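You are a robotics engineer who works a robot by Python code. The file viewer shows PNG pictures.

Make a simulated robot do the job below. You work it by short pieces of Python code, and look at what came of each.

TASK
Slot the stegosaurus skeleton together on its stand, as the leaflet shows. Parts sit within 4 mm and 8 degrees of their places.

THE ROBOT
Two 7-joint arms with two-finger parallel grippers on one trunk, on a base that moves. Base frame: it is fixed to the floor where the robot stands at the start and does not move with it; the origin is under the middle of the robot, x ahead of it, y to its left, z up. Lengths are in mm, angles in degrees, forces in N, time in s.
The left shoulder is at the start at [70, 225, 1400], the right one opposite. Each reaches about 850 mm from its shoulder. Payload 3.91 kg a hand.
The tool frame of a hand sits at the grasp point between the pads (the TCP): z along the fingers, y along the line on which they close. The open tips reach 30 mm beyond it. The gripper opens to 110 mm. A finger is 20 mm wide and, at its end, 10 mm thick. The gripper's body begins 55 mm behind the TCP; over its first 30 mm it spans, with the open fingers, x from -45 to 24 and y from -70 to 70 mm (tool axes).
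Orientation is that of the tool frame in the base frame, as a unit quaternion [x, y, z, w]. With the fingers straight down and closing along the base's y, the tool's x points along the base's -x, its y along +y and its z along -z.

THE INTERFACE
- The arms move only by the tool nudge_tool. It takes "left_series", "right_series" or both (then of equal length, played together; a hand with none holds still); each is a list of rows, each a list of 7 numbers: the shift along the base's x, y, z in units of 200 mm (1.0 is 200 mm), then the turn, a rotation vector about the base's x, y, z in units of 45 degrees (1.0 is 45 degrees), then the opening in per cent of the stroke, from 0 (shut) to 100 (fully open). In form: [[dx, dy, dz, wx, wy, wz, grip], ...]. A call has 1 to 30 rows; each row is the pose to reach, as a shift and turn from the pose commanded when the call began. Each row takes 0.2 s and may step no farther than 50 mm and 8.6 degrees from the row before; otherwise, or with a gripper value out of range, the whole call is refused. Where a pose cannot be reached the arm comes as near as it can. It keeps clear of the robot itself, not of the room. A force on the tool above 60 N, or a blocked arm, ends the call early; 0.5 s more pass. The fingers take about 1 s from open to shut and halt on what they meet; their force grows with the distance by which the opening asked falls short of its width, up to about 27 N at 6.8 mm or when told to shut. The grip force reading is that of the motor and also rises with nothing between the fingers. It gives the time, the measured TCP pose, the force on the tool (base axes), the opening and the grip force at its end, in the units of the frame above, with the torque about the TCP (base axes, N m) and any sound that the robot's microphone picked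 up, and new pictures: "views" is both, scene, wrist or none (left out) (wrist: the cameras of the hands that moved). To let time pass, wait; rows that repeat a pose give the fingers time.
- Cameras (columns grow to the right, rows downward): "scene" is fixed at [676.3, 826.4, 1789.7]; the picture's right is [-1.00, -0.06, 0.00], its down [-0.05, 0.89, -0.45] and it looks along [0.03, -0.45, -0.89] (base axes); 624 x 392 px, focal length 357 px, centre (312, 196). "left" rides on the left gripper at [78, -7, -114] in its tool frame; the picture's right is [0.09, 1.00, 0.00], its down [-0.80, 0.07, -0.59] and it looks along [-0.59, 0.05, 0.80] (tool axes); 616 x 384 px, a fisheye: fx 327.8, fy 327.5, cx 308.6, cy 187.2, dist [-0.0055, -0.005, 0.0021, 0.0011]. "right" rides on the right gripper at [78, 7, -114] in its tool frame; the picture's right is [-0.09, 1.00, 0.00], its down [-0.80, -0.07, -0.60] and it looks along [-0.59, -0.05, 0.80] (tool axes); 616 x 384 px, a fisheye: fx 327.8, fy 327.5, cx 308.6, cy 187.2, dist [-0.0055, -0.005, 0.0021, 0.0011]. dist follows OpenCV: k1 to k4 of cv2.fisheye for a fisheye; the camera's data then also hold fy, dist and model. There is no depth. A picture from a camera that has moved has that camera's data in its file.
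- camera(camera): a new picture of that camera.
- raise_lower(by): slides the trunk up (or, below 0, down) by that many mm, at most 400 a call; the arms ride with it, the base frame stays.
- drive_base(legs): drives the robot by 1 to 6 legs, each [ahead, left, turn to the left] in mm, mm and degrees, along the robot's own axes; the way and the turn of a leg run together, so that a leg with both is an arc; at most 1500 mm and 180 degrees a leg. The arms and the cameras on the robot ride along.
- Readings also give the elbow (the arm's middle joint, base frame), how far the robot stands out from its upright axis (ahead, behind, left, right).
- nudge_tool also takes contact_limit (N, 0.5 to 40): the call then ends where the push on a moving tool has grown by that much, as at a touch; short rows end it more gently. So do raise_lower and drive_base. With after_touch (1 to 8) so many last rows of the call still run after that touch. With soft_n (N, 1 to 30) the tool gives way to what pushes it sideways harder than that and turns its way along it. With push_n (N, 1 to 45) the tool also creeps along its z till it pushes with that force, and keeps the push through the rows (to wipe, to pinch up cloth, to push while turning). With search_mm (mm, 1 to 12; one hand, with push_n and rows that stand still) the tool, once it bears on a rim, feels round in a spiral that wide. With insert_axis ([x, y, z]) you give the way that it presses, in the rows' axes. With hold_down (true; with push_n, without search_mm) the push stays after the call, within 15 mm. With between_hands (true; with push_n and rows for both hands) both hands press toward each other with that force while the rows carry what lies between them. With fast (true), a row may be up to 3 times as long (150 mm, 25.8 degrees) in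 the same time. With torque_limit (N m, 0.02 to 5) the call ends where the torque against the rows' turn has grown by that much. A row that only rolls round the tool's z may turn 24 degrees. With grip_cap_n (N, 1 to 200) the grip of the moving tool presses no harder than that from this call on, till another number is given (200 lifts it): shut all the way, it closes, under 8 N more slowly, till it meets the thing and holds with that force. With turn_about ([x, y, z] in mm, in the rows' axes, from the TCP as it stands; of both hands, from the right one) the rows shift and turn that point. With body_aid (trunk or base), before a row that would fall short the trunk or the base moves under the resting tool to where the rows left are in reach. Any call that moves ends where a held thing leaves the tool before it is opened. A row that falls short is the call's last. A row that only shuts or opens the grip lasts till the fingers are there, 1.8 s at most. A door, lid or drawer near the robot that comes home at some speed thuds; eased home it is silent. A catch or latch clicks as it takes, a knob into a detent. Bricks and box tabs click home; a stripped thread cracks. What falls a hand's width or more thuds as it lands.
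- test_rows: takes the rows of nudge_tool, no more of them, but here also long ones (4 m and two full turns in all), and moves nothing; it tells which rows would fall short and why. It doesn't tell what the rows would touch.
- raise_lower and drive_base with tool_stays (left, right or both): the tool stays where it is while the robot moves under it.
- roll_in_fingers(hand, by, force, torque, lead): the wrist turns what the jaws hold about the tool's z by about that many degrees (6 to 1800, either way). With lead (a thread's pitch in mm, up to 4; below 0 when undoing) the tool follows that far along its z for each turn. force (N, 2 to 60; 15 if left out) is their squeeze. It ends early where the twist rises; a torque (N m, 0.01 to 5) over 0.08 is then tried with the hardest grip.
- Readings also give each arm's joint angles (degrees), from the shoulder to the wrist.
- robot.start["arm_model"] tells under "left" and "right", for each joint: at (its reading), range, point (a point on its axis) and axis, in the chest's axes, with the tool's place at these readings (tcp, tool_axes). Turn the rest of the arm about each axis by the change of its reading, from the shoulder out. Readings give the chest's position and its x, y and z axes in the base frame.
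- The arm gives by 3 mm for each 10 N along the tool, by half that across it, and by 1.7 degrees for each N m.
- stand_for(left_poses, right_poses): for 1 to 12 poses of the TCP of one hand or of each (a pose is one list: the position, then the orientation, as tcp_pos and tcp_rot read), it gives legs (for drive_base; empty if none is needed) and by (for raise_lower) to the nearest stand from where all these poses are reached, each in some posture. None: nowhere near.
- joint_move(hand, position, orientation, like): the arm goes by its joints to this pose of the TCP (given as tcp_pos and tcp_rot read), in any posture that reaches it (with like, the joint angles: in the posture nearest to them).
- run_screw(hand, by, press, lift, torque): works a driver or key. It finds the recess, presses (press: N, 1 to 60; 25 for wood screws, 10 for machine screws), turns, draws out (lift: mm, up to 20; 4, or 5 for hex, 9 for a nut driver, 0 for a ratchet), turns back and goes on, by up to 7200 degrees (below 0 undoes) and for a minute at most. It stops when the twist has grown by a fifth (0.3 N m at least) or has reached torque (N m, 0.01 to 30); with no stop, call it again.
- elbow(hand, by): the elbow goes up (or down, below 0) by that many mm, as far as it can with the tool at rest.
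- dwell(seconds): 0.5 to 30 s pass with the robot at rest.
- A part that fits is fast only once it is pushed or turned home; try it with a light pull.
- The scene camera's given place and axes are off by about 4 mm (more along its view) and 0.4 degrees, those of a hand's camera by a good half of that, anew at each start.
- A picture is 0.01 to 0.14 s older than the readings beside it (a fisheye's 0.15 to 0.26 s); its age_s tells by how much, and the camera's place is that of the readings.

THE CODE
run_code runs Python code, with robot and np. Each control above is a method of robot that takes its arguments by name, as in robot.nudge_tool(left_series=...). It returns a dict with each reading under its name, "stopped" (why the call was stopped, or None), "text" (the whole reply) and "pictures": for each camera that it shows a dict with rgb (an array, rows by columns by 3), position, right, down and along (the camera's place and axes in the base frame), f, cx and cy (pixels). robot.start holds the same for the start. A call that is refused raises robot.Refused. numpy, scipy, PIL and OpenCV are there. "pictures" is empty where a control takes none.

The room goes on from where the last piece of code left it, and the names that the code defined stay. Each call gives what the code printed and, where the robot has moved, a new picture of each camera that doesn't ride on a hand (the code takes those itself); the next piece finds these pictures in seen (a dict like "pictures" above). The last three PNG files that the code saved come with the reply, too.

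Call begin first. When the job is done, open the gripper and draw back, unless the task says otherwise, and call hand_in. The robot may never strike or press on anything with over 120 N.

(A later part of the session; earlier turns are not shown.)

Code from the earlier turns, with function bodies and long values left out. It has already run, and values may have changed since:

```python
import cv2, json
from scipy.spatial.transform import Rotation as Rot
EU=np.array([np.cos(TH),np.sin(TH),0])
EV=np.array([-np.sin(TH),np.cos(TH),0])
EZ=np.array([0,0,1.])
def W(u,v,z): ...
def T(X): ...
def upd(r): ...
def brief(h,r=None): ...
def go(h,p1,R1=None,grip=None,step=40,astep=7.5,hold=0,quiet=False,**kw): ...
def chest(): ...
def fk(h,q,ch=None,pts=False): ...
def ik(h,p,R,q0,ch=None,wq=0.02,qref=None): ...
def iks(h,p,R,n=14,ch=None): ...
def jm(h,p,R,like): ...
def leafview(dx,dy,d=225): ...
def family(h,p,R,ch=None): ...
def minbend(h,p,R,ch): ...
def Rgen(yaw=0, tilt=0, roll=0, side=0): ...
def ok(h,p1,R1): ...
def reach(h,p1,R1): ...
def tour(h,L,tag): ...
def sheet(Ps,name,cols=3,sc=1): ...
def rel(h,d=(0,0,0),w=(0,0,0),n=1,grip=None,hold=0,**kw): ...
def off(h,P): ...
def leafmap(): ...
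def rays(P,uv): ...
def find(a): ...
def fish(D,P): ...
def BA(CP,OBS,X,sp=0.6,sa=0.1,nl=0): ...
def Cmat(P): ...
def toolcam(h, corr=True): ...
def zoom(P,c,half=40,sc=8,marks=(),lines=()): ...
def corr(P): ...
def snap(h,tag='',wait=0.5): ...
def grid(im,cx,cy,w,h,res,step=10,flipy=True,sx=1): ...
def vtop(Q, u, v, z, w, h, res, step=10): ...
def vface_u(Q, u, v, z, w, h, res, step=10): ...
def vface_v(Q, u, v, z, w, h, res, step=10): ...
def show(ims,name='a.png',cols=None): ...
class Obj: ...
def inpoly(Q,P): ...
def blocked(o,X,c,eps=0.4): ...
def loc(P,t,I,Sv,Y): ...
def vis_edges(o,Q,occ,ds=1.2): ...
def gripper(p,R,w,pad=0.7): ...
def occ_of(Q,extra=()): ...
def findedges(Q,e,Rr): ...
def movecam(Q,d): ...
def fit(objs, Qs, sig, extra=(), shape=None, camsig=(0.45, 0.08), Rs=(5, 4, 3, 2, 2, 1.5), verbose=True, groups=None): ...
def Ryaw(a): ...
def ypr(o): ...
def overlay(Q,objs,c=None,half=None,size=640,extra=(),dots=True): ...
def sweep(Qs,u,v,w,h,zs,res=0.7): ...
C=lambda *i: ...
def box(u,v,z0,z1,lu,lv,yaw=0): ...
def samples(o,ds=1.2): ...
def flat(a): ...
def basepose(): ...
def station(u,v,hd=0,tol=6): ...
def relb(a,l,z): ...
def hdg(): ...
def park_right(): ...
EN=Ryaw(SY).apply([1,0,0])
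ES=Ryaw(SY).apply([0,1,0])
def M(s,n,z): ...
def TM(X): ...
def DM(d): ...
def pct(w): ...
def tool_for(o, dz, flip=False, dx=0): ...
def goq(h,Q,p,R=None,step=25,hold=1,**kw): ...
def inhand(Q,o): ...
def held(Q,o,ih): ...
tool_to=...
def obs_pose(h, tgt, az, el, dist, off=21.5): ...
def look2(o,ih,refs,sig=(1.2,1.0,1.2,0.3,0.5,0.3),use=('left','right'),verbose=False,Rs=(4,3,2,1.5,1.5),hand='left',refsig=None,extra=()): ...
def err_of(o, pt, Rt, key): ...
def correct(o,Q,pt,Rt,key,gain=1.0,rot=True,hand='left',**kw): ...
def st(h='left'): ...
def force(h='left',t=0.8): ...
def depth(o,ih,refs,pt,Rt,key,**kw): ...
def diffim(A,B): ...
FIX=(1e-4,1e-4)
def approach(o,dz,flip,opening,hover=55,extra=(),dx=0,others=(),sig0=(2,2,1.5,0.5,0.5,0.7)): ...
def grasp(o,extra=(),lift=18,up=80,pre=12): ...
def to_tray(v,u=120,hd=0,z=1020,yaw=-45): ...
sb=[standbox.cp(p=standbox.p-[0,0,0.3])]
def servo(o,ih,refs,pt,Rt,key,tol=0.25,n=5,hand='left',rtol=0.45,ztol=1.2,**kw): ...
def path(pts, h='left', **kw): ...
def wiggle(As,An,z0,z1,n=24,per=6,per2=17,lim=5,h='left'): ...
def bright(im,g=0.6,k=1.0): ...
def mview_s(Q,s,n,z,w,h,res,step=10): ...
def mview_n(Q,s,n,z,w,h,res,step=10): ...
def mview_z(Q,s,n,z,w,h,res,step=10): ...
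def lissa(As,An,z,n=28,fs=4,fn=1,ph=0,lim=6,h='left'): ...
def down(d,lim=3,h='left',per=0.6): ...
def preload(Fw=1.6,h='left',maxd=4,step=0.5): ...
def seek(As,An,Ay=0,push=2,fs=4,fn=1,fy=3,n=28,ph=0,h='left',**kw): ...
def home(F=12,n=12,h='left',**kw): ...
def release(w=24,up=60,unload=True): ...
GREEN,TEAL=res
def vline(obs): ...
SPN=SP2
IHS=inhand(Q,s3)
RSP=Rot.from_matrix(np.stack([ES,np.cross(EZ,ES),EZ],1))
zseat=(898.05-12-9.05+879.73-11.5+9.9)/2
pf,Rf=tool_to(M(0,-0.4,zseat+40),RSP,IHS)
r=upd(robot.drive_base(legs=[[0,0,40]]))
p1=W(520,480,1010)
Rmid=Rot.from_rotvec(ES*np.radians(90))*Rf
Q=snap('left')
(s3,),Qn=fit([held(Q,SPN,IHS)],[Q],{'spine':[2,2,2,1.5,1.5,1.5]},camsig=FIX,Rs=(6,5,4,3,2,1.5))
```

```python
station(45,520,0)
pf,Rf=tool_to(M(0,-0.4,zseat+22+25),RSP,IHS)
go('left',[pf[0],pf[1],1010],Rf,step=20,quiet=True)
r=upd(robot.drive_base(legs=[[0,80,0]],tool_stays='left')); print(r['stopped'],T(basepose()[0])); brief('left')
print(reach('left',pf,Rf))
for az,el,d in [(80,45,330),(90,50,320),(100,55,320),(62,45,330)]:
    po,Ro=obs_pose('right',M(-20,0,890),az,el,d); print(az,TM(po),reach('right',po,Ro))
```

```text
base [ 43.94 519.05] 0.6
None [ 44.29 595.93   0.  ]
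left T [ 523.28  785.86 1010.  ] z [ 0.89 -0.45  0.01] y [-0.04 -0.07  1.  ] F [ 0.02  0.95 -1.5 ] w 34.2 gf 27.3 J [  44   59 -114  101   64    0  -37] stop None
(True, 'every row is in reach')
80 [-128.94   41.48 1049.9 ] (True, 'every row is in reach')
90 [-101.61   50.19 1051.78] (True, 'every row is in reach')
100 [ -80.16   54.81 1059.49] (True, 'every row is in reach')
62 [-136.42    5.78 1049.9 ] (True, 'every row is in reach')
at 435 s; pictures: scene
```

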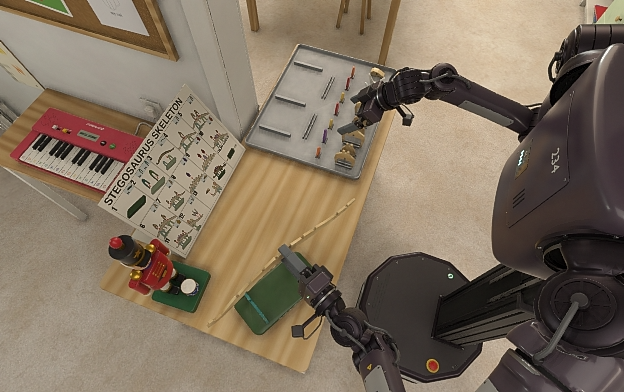

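```python
go('left',pf,Rf,step=12,hold=2,contact_limit=6)
po,Ro=obs_pose('right',M(-10,0,890),100,52,300,off=24); print(TM(po),reach('right',po,Ro))
go('right',W(520,480,1080),Rgen(60,20),quiet=True)
go('right',po,Ro,hold=2)
sigS=(1.0,1.2,1.0,0.8,0.5,1.0)
of,Qn,_=look2(SPN,IHS,[GREEN,TEAL],sig=sigS,verbose=True,extra=sb,Rs=(6,5,4,3,2,1.5))
print(err_of(of,M(0,-0.4,zseat),RSP,np.zeros(3)))
show([overlay(q,[of,GREEN,TEAL],c=(308,130),half=h,size=800,extra=sb) for q,h in zip(Qn,(130,170))],'a.png')
```

```text
left T [525.21 789.08 945.2 ] z [ 0.89 -0.45  0.01] y [-0.04 -0.07  1.  ] F [ 0.14  0.57 -0.2 ] w 34.2 gf 26.5 J [  36   50 -111   85   68    3  -32] stop None
   err 2.0 0.1
[ -70.44   55.02 1034.66] (True, 'every row is in reach')
right T [ 575.97  726.65 1036.4 ] z [-0.04  0.25 -0.97] y [-0.98 -0.18 -0.  ] F [-0.13  0.07 -0.8 ] w 110.1 gf 0.0 J [ 84  -9 -96  48 -71   8  48] stop None
   err 1.9 0.5
fit n 2113 rms 0.37 cam moves [1.6 1.5]
   spine T [559.2  814.   926.17] ypr [62.98 -0.23 -0.35] d [-0.94  0.62  1.11 -0.46 -0.05  0.38] sd [0.18 0.2  0.24 0.17 0.08 0.09] t 5.62
(array([-0.93,  0.92, 48.6 ]), array([-0.35,  0.23,  0.38]))
at 444 s; pictures: scene, a.png
```

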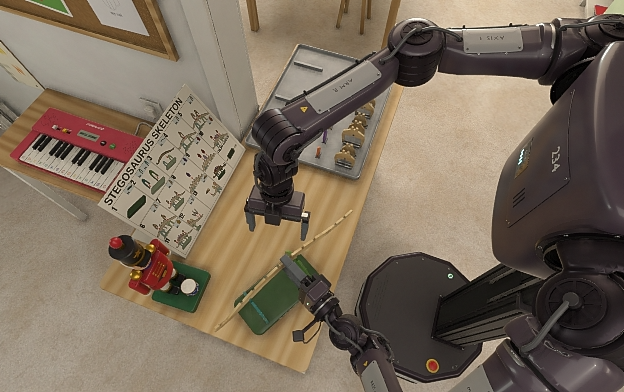

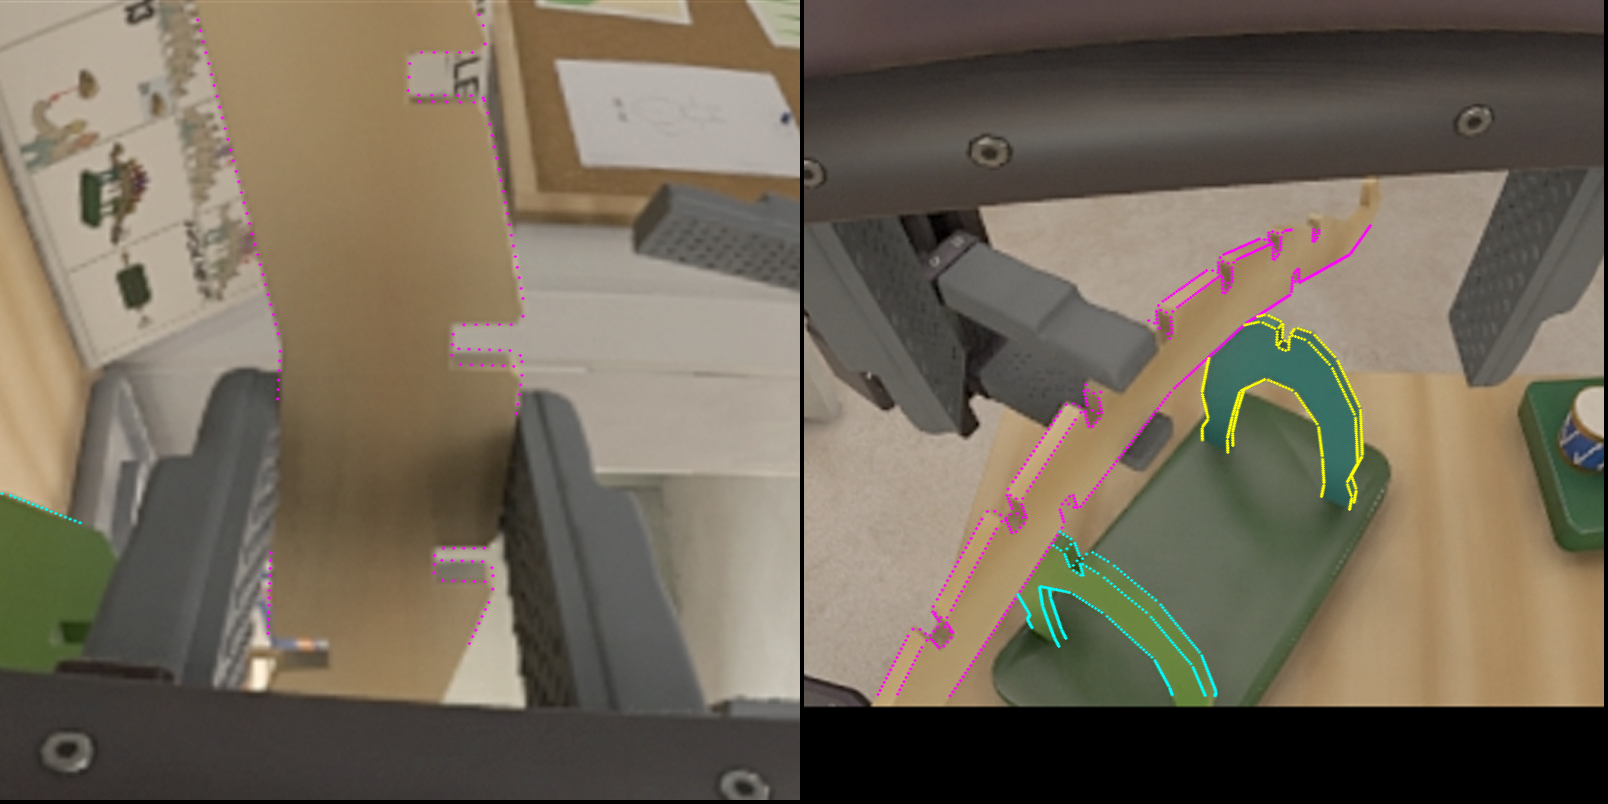

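```python
IHS=inhand(Qn[0],of)
pS=M(-0.05,-0.4,zseat); RSP2=Rot.from_euler('z',0.11,degrees=True)*RSP
k0=np.zeros(3)
of,Qn=servo(SPN,IHS,[GREEN,TEAL],pS+[0,0,32],RSP2,k0,sig=sigS,extra=sb,n=1,rtol=[0.6,0.35,0.25])
IHS=inhand(Qn[0],of)
of,Qn=servo(SPN,IHS,[GREEN,TEAL],pS+[0,0,25.5],RSP2,k0,sig=sigS,extra=sb,n=4,tol=0.3,rtol=[0.6,0.35,0.25])
IHS=inhand(Qn[0],of)
show([overlay(q,[of,GREEN,TEAL],c=(308,130),half=h,size=800,extra=sb) for q,h in zip(Qn,(130,130))],'a.png')
```

```text
err s,n,z [-0.88  0.89 16.59] rot [-0.42  0.22  0.28] inhand [ 37.97 -23.18  19.33]
      cmd [  0.64  -0.65 -16.19] [ 0.    0.   -0.08]
err s,n,z [ 2.12 -0.37  0.82] rot [-0.46  0.26  0.3 ] inhand [ 37.93 -23.18  19.42]
err s,n,z [ 2.15 -0.41  7.35] rot [-0.45  0.12  0.35] inhand [ 37.74 -23.3   19.62]
      cmd [-1.75  0.3  -6.95] [ 0.    0.   -0.15]
err s,n,z [-0.67 -0.01 -0.48] rot [-0.44  0.11  0.31] inhand [ 37.66 -23.3   19.82]
      cmd [0.49 0.   0.  ] [ 0.    0.   -0.11]
err s,n,z [ 0.05  0.31 -0.43] rot [-0.43  0.06 -0.21] inhand [ 37.71 -23.28  19.84]
      cmd [-0.   -0.23  0.  ] [0. 0. 0.]
err s,n,z [-0.81  0.26 -0.49] rot [-0.44  0.07 -0.25] inhand [ 37.67 -23.29  19.87]
      cmd [ 0.59 -0.19  0.  ] [0.   0.   0.05]
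err s,n,z [-0.22  0.    0.28] rot [-0.42  0.05 -0.21] inhand [ 37.72 -23.3   19.77]
at 452 s; pictures: scene, a.png
```

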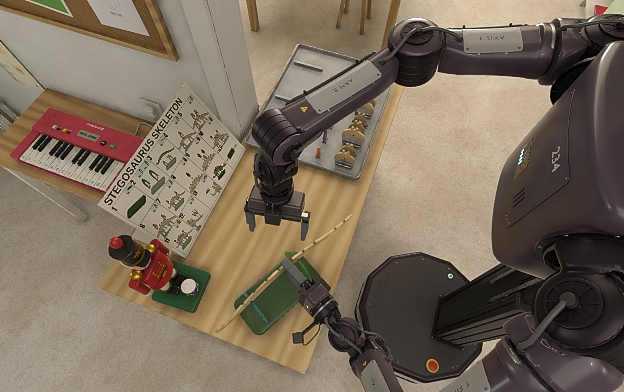

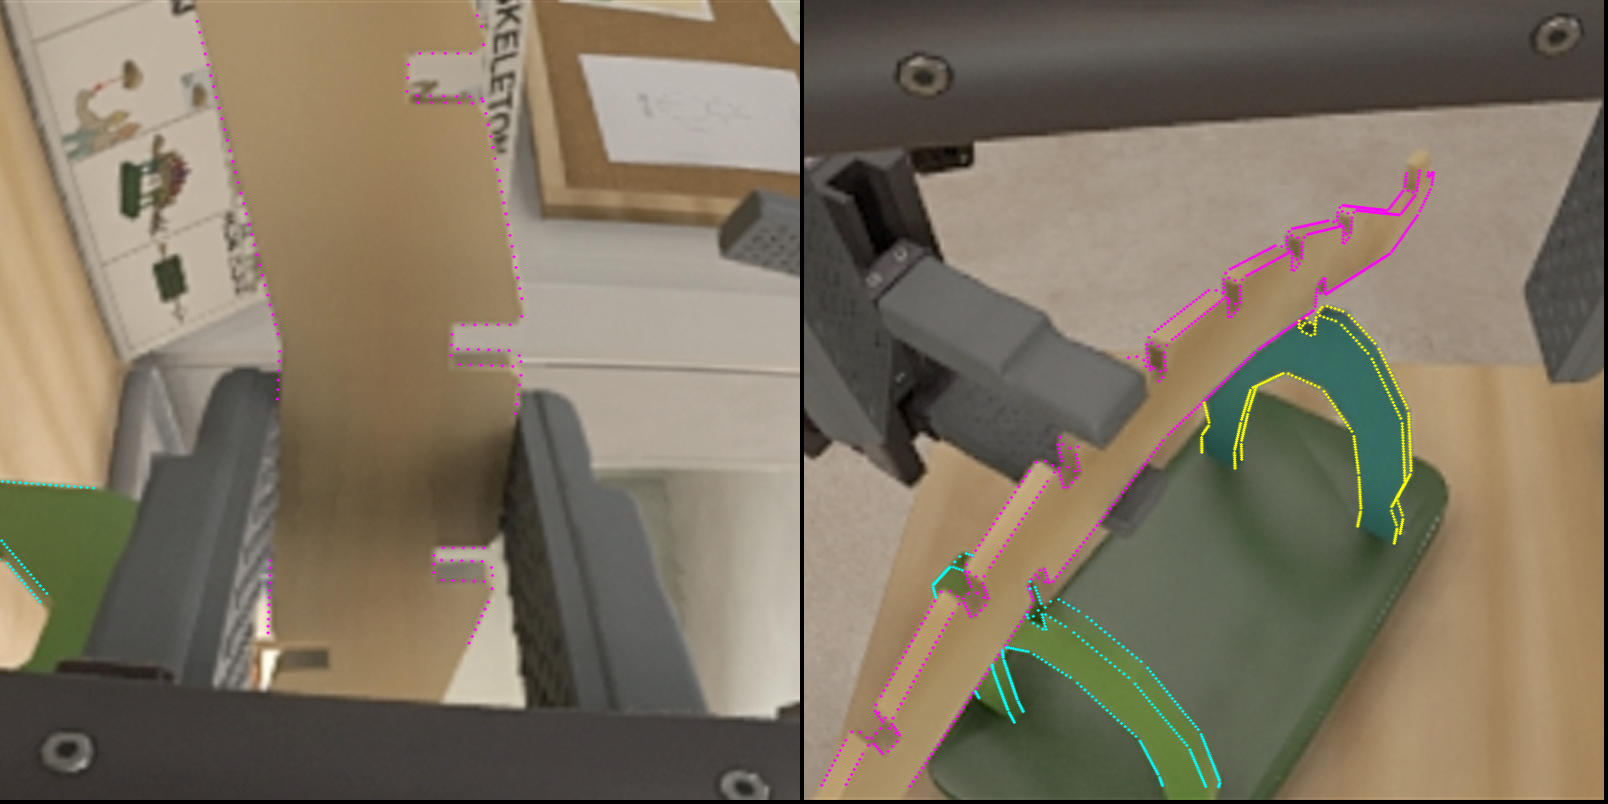

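```python
force(); st()
okk=down(16,lim=2); st(); force(); st()
of,Qn=depth(SPN,IHS,[GREEN,TEAL],pS,RSP2,k0,sig=sigS,extra=sb)
show([overlay(q,[of,GREEN,TEAL],c=(308,130),half=h,size=700,extra=sb) for q,h in zip(Qn,(130,130))],'a.png')
```

```text
TM [-39.32 -20.81 922.  ] F [-0.07  0.08 -0.43] Tq [-0.01 -0.02 -0.03] w 34.2 stop None 
  TM [-37.13 -21.3  904.4 ] F [-0.35 -0.64 -0.8 ] Tq [ 0.05 -0.04  0.02] w 34.2 stop None 
  TM [-37.06 -21.22 904.5 ] F [-0.07  0.16 -0.34] Tq [ 0.    0.   -0.01] w 34.2 stop None 
  pos err [ 0.21 -0.15  8.27] rot [-0.62  0.11 -0.25] inhand [ 37.55 -23.29  20.2 ]
at 460 s; pictures: scene, a.png
```

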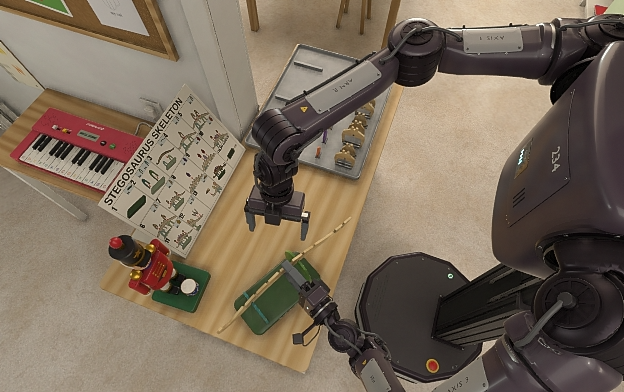

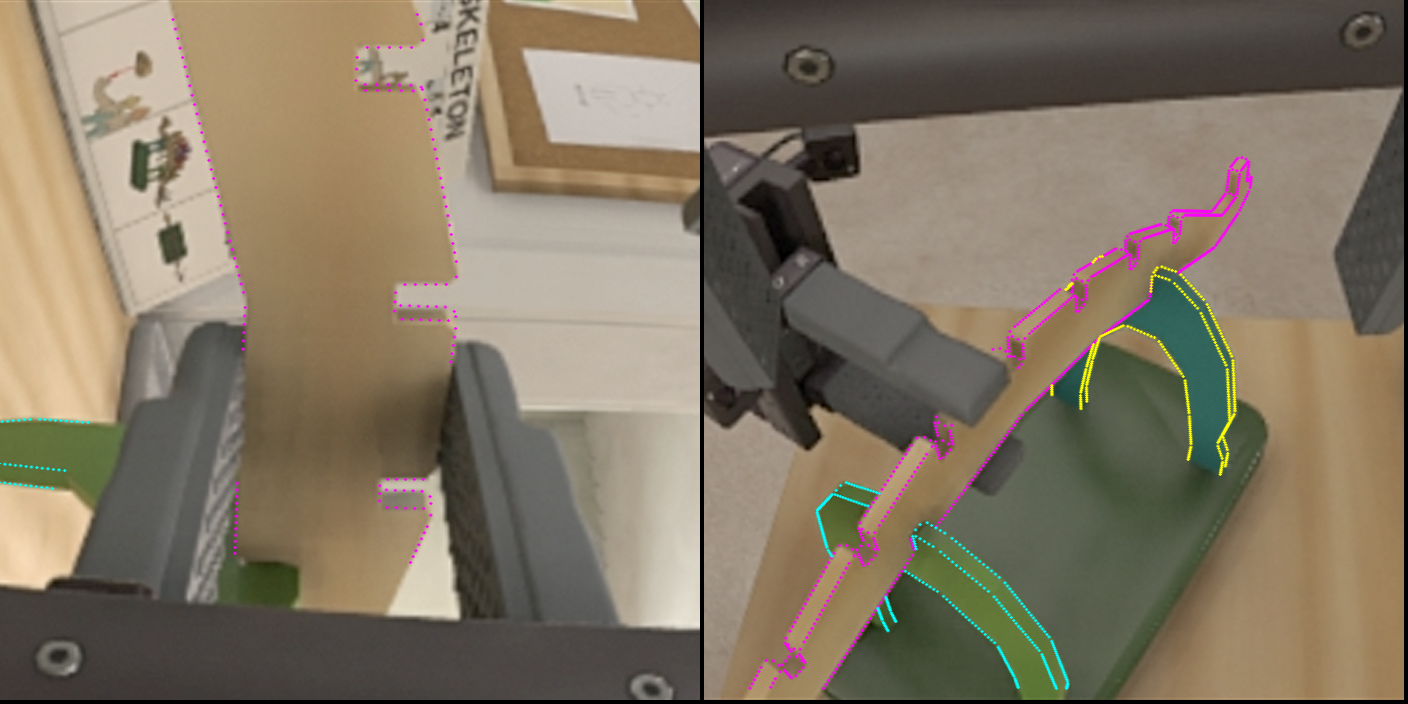

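```python
okk=down(13,lim=4); st(); force(); st()
of,Qn=depth(SPN,IHS,[GREEN,TEAL],pS,RSP2,k0,sig=sigS,extra=sb)
show([overlay(q,[of,GREEN,TEAL],c=(308,130),half=h,size=700,extra=sb) for q,h in zip(Qn,(130,130))],'a.png')
```

```text
TM [-38.97 -20.46 896.3 ] F [0.21 1.06 0.1 ] Tq [-0.03  0.04 -0.01] w 34.2 stop stopped in row 17 (left hand): the force on the tool changed by as much as was asked; the commanded pose now lies on the row's line, as far along as the tool got 
  TM [-39.68 -20.46 896.6 ] F [-0.28  0.57  1.11] Tq [-0.06  0.15 -0.07] w 34.2 stop None 
  pos err [-0.19 -0.38  0.03] rot [-0.44  0.35 -0.22] inhand [ 37.31 -23.2   20.41]
at 465 s; pictures: scene, a.png
```

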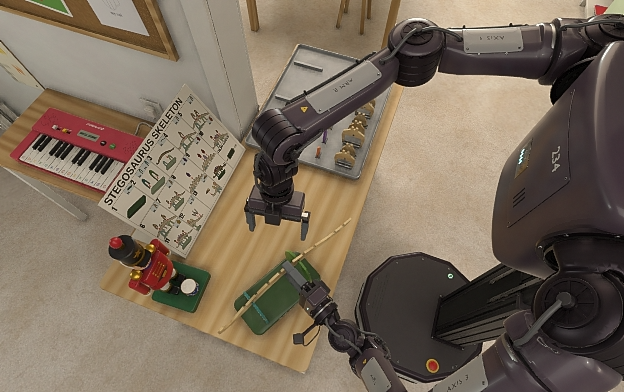

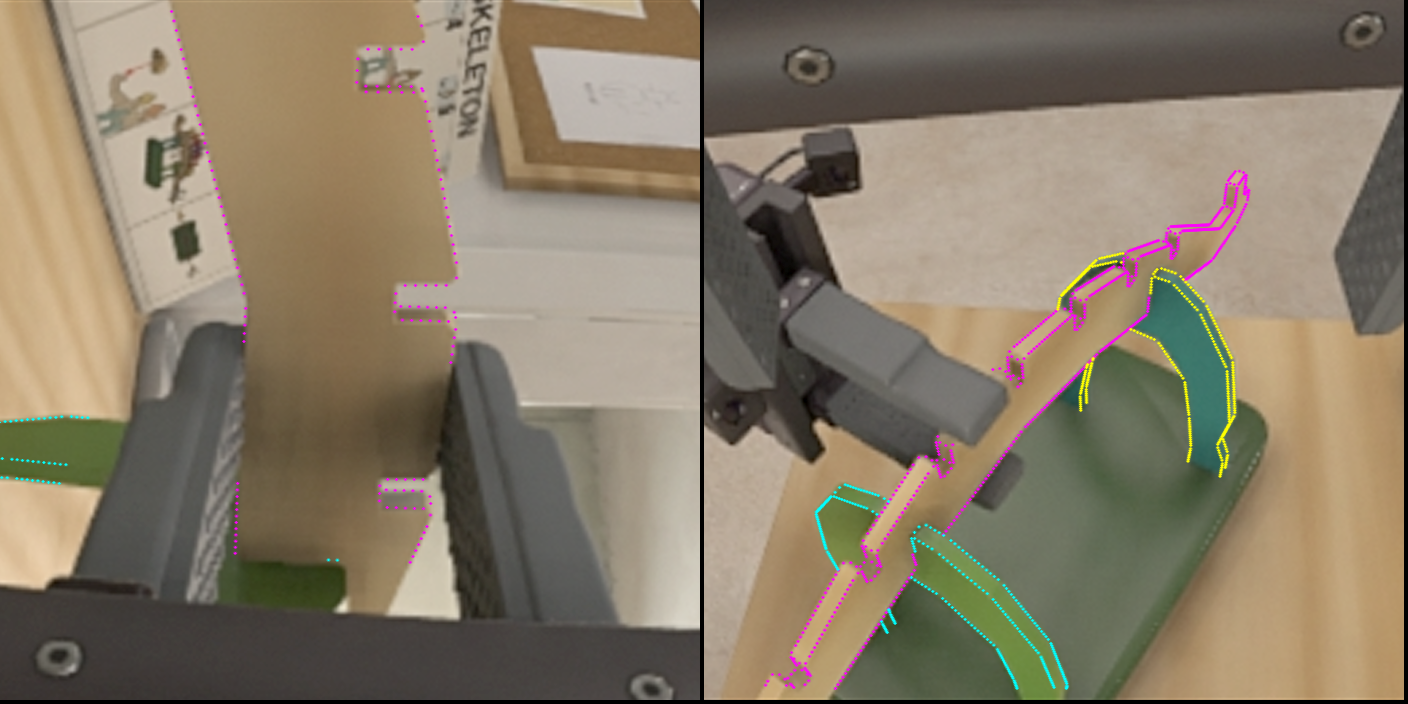

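```python
rel('left',(0,0,-1.5),n=2,hold=1); force(); st()
rel('left',(0,0,-0.8),n=2,hold=1); F=force()[0]; st()
of,Qn=depth(SPN,IHS,[GREEN,TEAL],pS,RSP2,k0,sig=sigS,extra=sb)
rel('left',(0,0,max(0,F[2]*0.17)),n=2,hold=1); force(); st()
rel('left',grip=pct(62),hold=2); force(); st()
r=rel('left',-90*EN,n=9,hold=1,contact_limit=5); print(r['stopped'])
Q1=snap('left'); Q2=snap('right',wait=0); Q2['occ']=gripper(Q1['pt'],Q1['Rt'],Q1['grip'])
res,Qn=fit([of,GREEN,TEAL],[Q1,Q2],{'spine':[1,1,1,1,0.5,0.5],'teal':[.2,.2,.2,0.5,0.1,0.1],'green':[.2,.2,.2,0.5,0.1,0.1]},extra=sb,camsig=(0.8,0.12))
print(err_of(res[0],pS,RSP2,k0))
show([overlay(q,res,c=(308,130),half=h,size=700,extra=sb) for q,h in zip(Qn,(130,130))],'a.png')
```

```text
TM [-38.83 -21.02 897.5 ] F [-0.22 -0.7   3.49] Tq [-0.02  0.24  0.06] w 34.2 stop None 
  TM [-39.68 -19.75 895.6 ] F [-0.08 -0.07  3.12] Tq [-0.04  0.28  0.02] w 34.2 stop None 
  pos err [-0.   -0.1  -0.19] rot [-0.5   0.52 -0.12] inhand [ 37.37 -23.15  20.3 ]
  TM [-39.75 -19.82 895.6 ] F [-0.08 -0.18  3.28] Tq [-0.06  0.2   0.02] w 34.2 stop None 
  TM [-38.55 -20.74 893.5 ] F [-0.1  -0.27  0.03] Tq [-0.02  0.01  0.02] w 62.2 stop None 
None
fit n 2578 rms 0.37 cam moves [0.9 1.2]
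   spine T [558.67 815.08 877.44] ypr [62.58 -0.49 -0.08] d [-0.16 -0.05  0.07  0.42  0.02 -0.01] sd [0.22 0.23 0.23 0.19 0.11 0.1 ] t 5.62
   green T [523.83 747.73 898.09] ypr [152.59  -0.     0.01] d [ 0.15  0.1   0.04 -0.08 -0.03  0.08] sd [0.18 0.17 0.18 0.12 0.1  0.08] t 5.67
   teal T [593.59 882.28 879.69] ypr [152.52  -0.11  -0.1 ] d [-0.14 -0.04 -0.03 -0.21  0.03  0.  ] sd [0.18 0.19 0.19 0.35 0.1  0.1 ] t 5.71
(array([-0.17, -0.05, -0.12]), array([-0.08,  0.49, -0.13]))
at 477 s; pictures: scene, a.png
```

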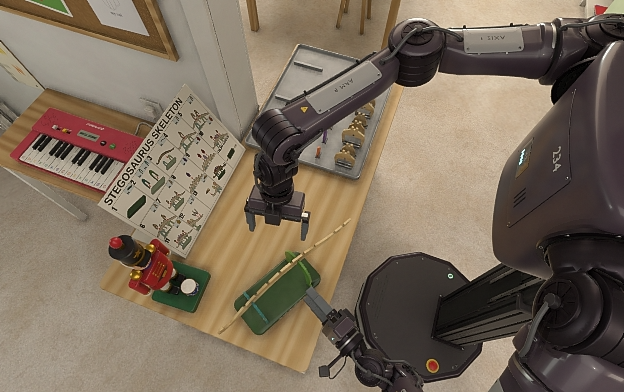

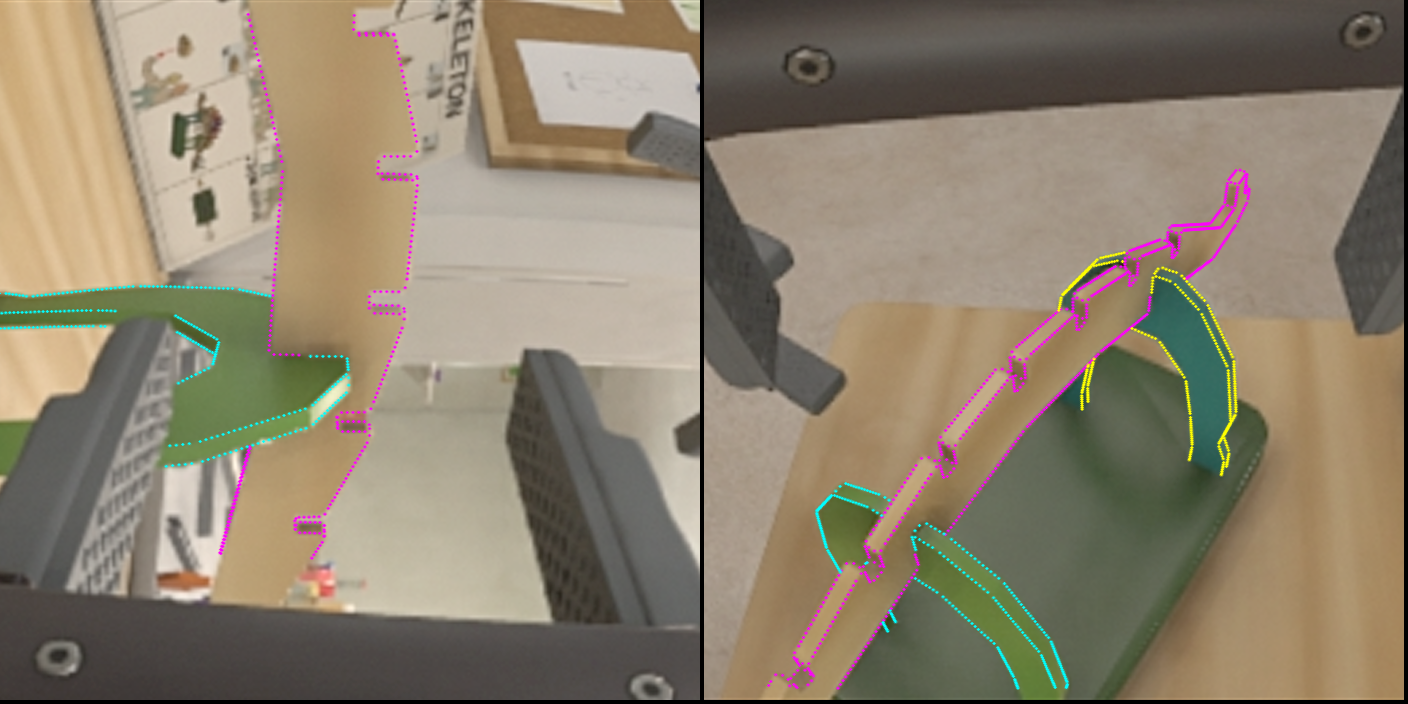

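```python
SPINE,GREEN,TEAL=res
rel('left',-40*EN,n=3); rel('left',(0,0,110),n=5,grip=100)
go('right',W(520,480,1080),Rgen(60,20),quiet=True); park_right()
p=relb(500,150,1060); print(reach('left',p,Rgen(-45)))
go('left',p,Rgen(-45),quiet=True)
r=upd(robot.raise_lower(by=40))
station(30,40,0)
QR_=[]
for (u,v,z,yaw,tilt) in [(515,350,890,-90,15),(515,265,890,-90,15),(515,180,890,-90,15),(515,95,890,-90,15),(515,10,880,-90,15),(515,-70,870,-90,15),(540,-50,870,0,0),(540,70,880,0,0),(540,190,880,0,0),(540,310,880,0,0)]:
    p=W(u,v,z); R=Rgen(yaw,tilt); o,t=reach('left',p,R)
    if not o: print('skip',u,v,t); continue
    go('left',p,R,hold=2,quiet=True); QR_.append(snap('left','ribs'))
brief('left')
show([cv2.resize(q['rgb'][:225,60:560][::-1,::-1],None,fx=1.5,fy=1.5,interpolation=cv2.INTER_CUBIC) for q in QR_],'a.png',2)
```

```text
(True, 'every row is in reach')
base [27.   42.77] -0.2
left T [518.87 352.76 889.8 ] z [ 0.   -0.26 -0.97] y [1. 0. 0.] F [0.07 0.13 0.7 ] w 109.4 gf 0.0 J [  70   49 -111   70  -45   13   25] stop None
   err 4.8 0.1
left T [513.13 262.57 889.2 ] z [ 0.   -0.26 -0.97] y [1. 0. 0.] F [-0.21  0.67 -0.1 ] w 109.4 gf 0.0 J [  69   43 -110   76  -45    5   34] stop None
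   err 3.2 0.1
left T [512.19 180.16 891.7 ] z [-0.   -0.26 -0.97] y [ 1. -0. -0.] F [ 0.54 -0.04 -0.2 ] w 109.4 gf 0.1 J [  69   34 -108   77  -46    0   42] stop None
   err 3.3 0.3
left T [515.85  94.79 886.3 ] z [-0.   -0.26 -0.96] y [ 1.    0.01 -0.  ] F [-0.81  0.59  0.9 ] w 109.4 gf 0.0 J [  66   22 -105   70  -48   -3   47] stop None
   err 3.8 0.4
skip 540 -50 left hand would fall short: row 10, 11, 12, 13 (row 10: the arm would meet the robot's body; short by 2.0 mm and 3.0 degrees; the last pose is in reach with the trunk moved by -100.0 mm; with body_aid the robot looks for a place from which the rows are in reach)
left T [541.29 310.72 878.  ] z [ 0.  0. -1.] y [0. 1. 0.] F [0.07 0.13 0.2 ] w 109.4 gf 0.0 J [ 54  38 -80  62 -64 -19 108] stop None
at 516 s; pictures: scene, a.png
```

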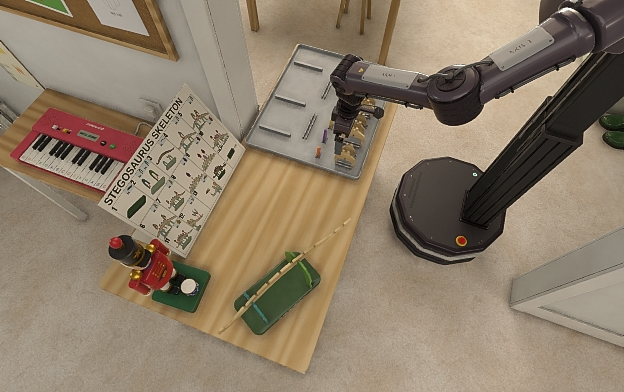

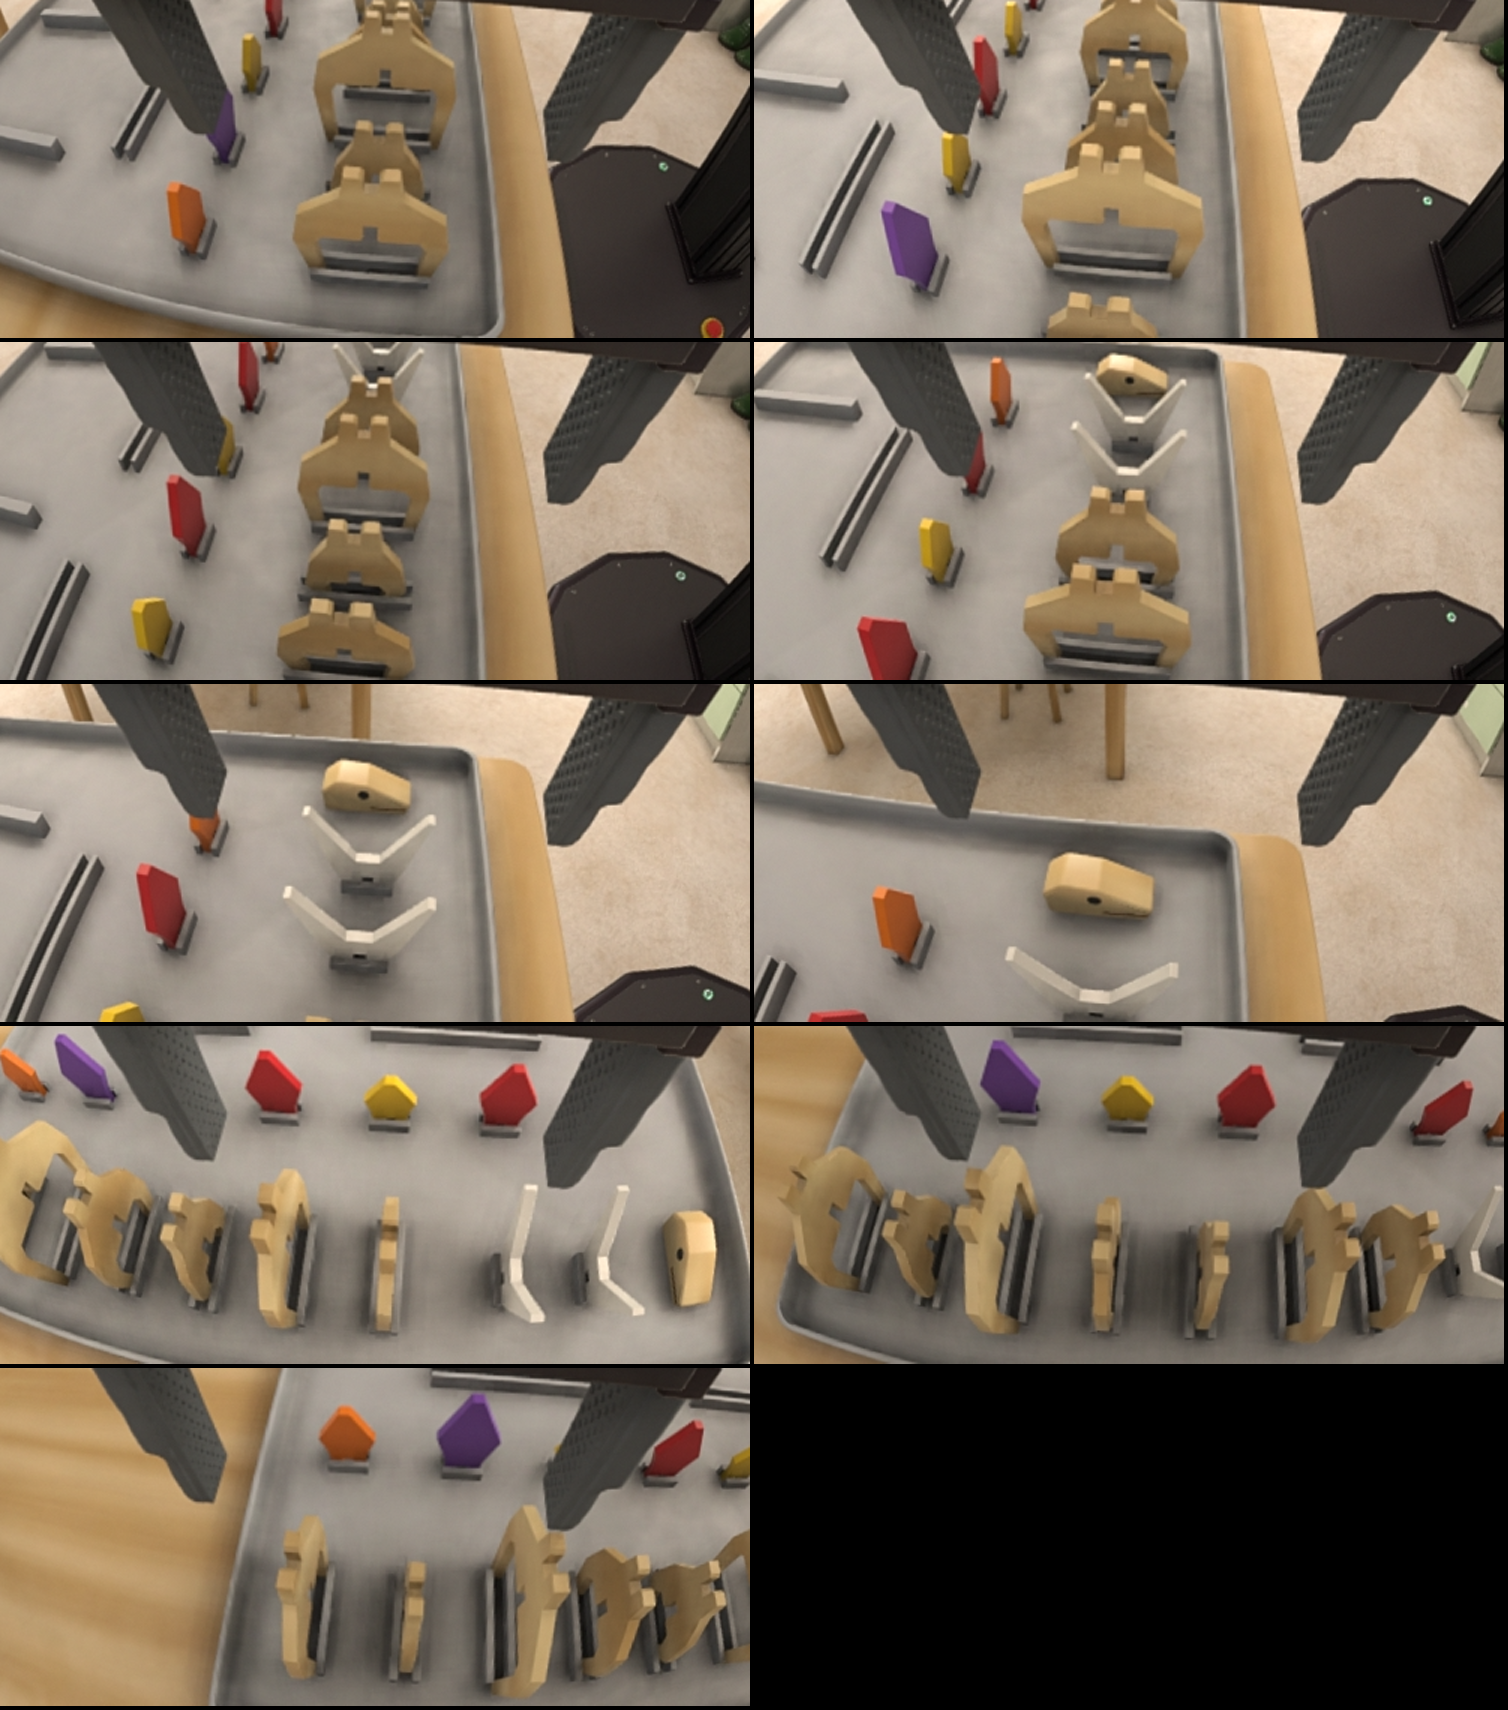

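```python
show([vtop(QR_[8],520,300,790,140,100,0.2),vtop(QR_[7],520,190,790,140,100,0.2),vtop(QR_[6],520,90,790,140,100,0.2),vtop(QR_[6],520,-30,790,140,100,0.2)],'a.png',2)
show([bright(vface_v(QR_[0],516,337.5,795,90,110,0.15),0.8),bright(vface_v(QR_[0],516,252,795,90,110,0.15),0.8),bright(vface_v(QR_[3],516,80,795,90,110,0.15),0.8)],'b.png',3)
show([bright(vface_v(QR_[2],516,166,795,90,110,0.15),0.8),bright(vface_v(QR_[2],516,123,795,90,110,0.15),0.8),bright(vface_v(QR_[4],516,6,795,90,110,0.15),0.8)],'c.png',3)
```

```text
at 516 s; pictures: a.png, b.png, c.png
```

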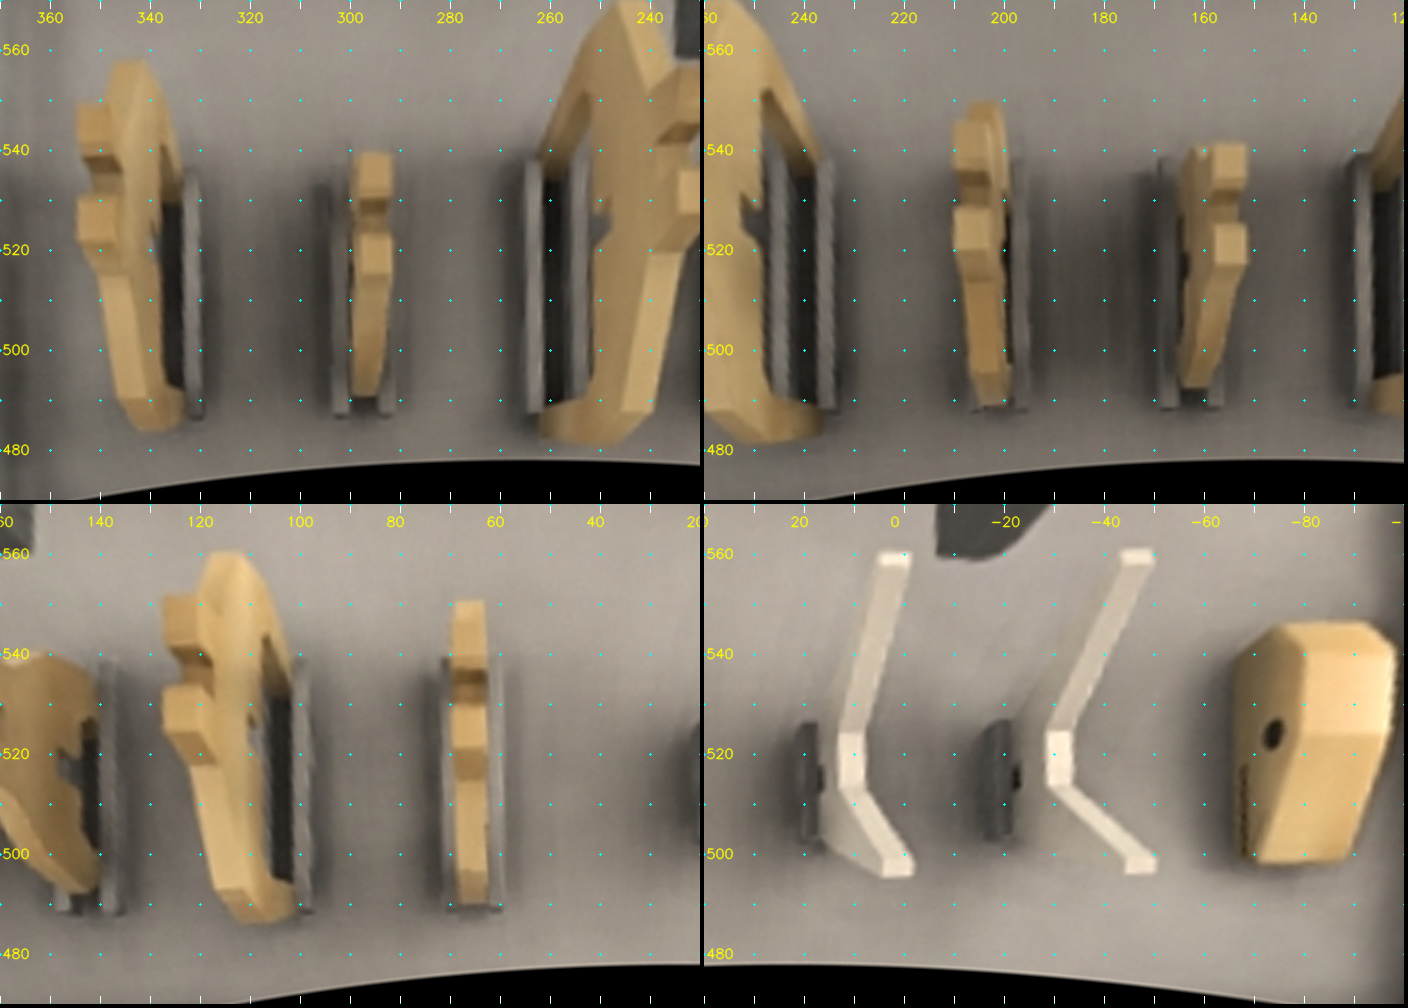

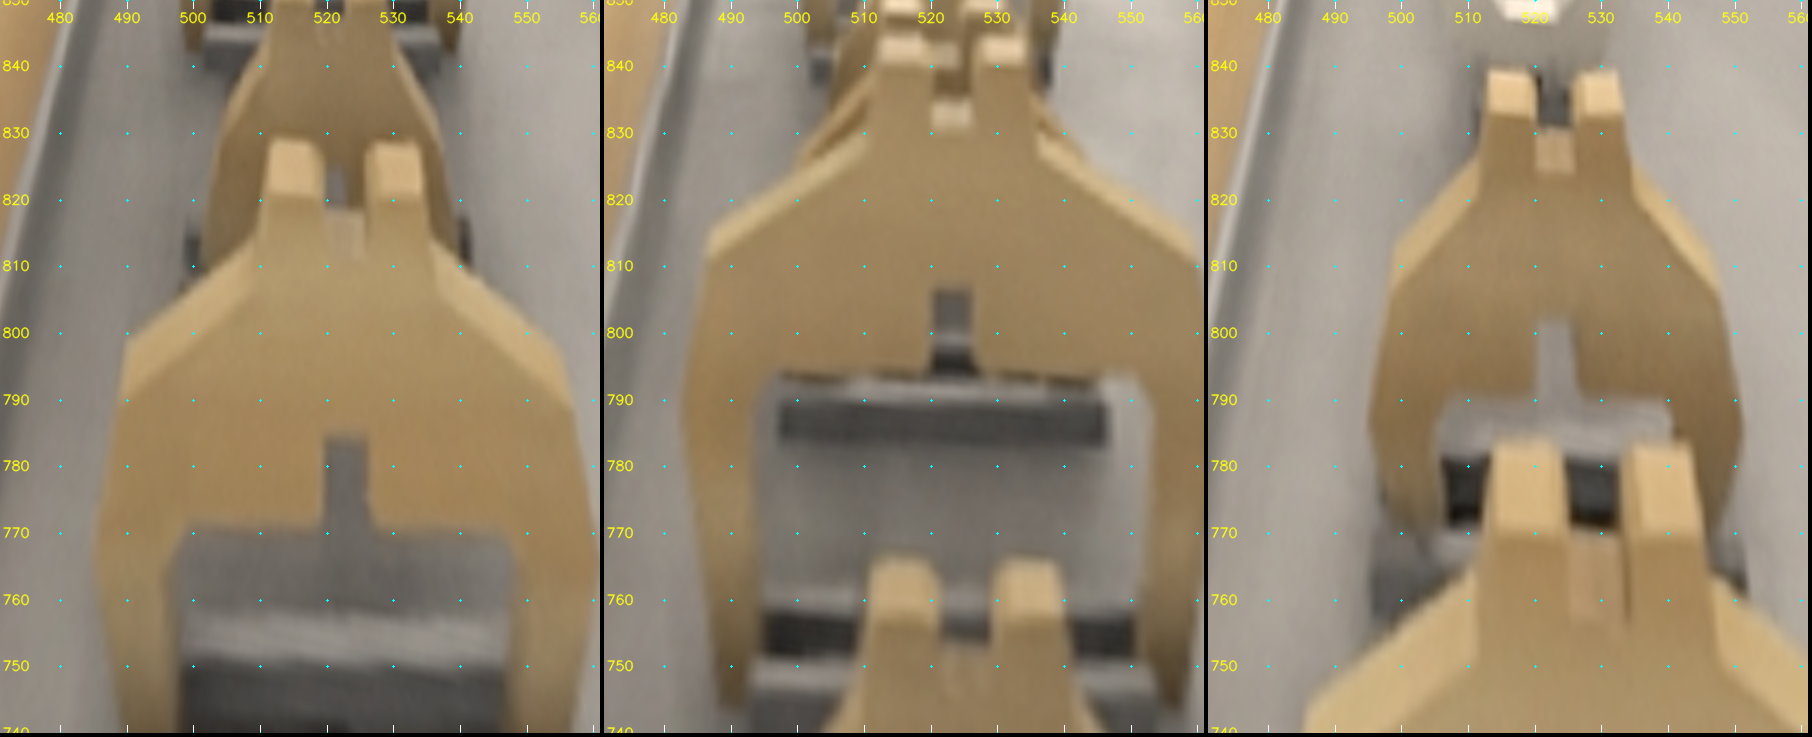

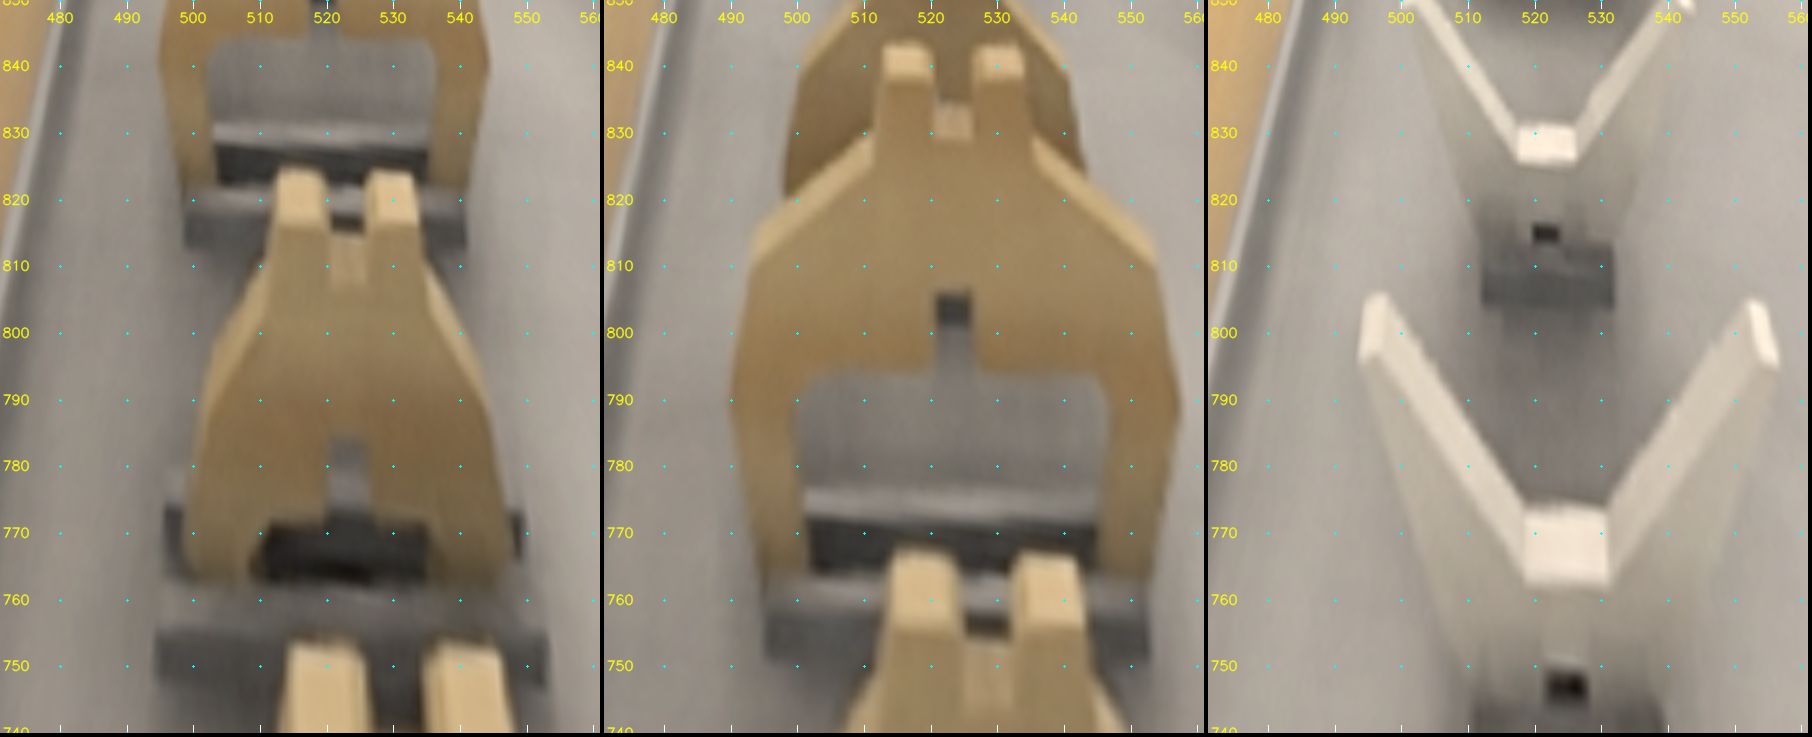

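```python
show([bright(vface_v(QR_[0],523,345.3,795,90,110,0.15),0.8),bright(vface_v(QR_[1],523,253.3,795,90,110,0.15),0.8),bright(vface_v(QR_[3],523,69.3,795,90,110,0.15),0.8)],'b.png',3)
show([bright(vface_v(QR_[2],523,161.3,795,90,110,0.15),0.8),bright(vface_v(QR_[3],523,13,795,90,110,0.15),0.8),bright(vface_v(QR_[4],523,-25,795,90,110,0.15),0.8)],'c.png',3)
```

```text
at 516 s; pictures: b.png, c.png
```

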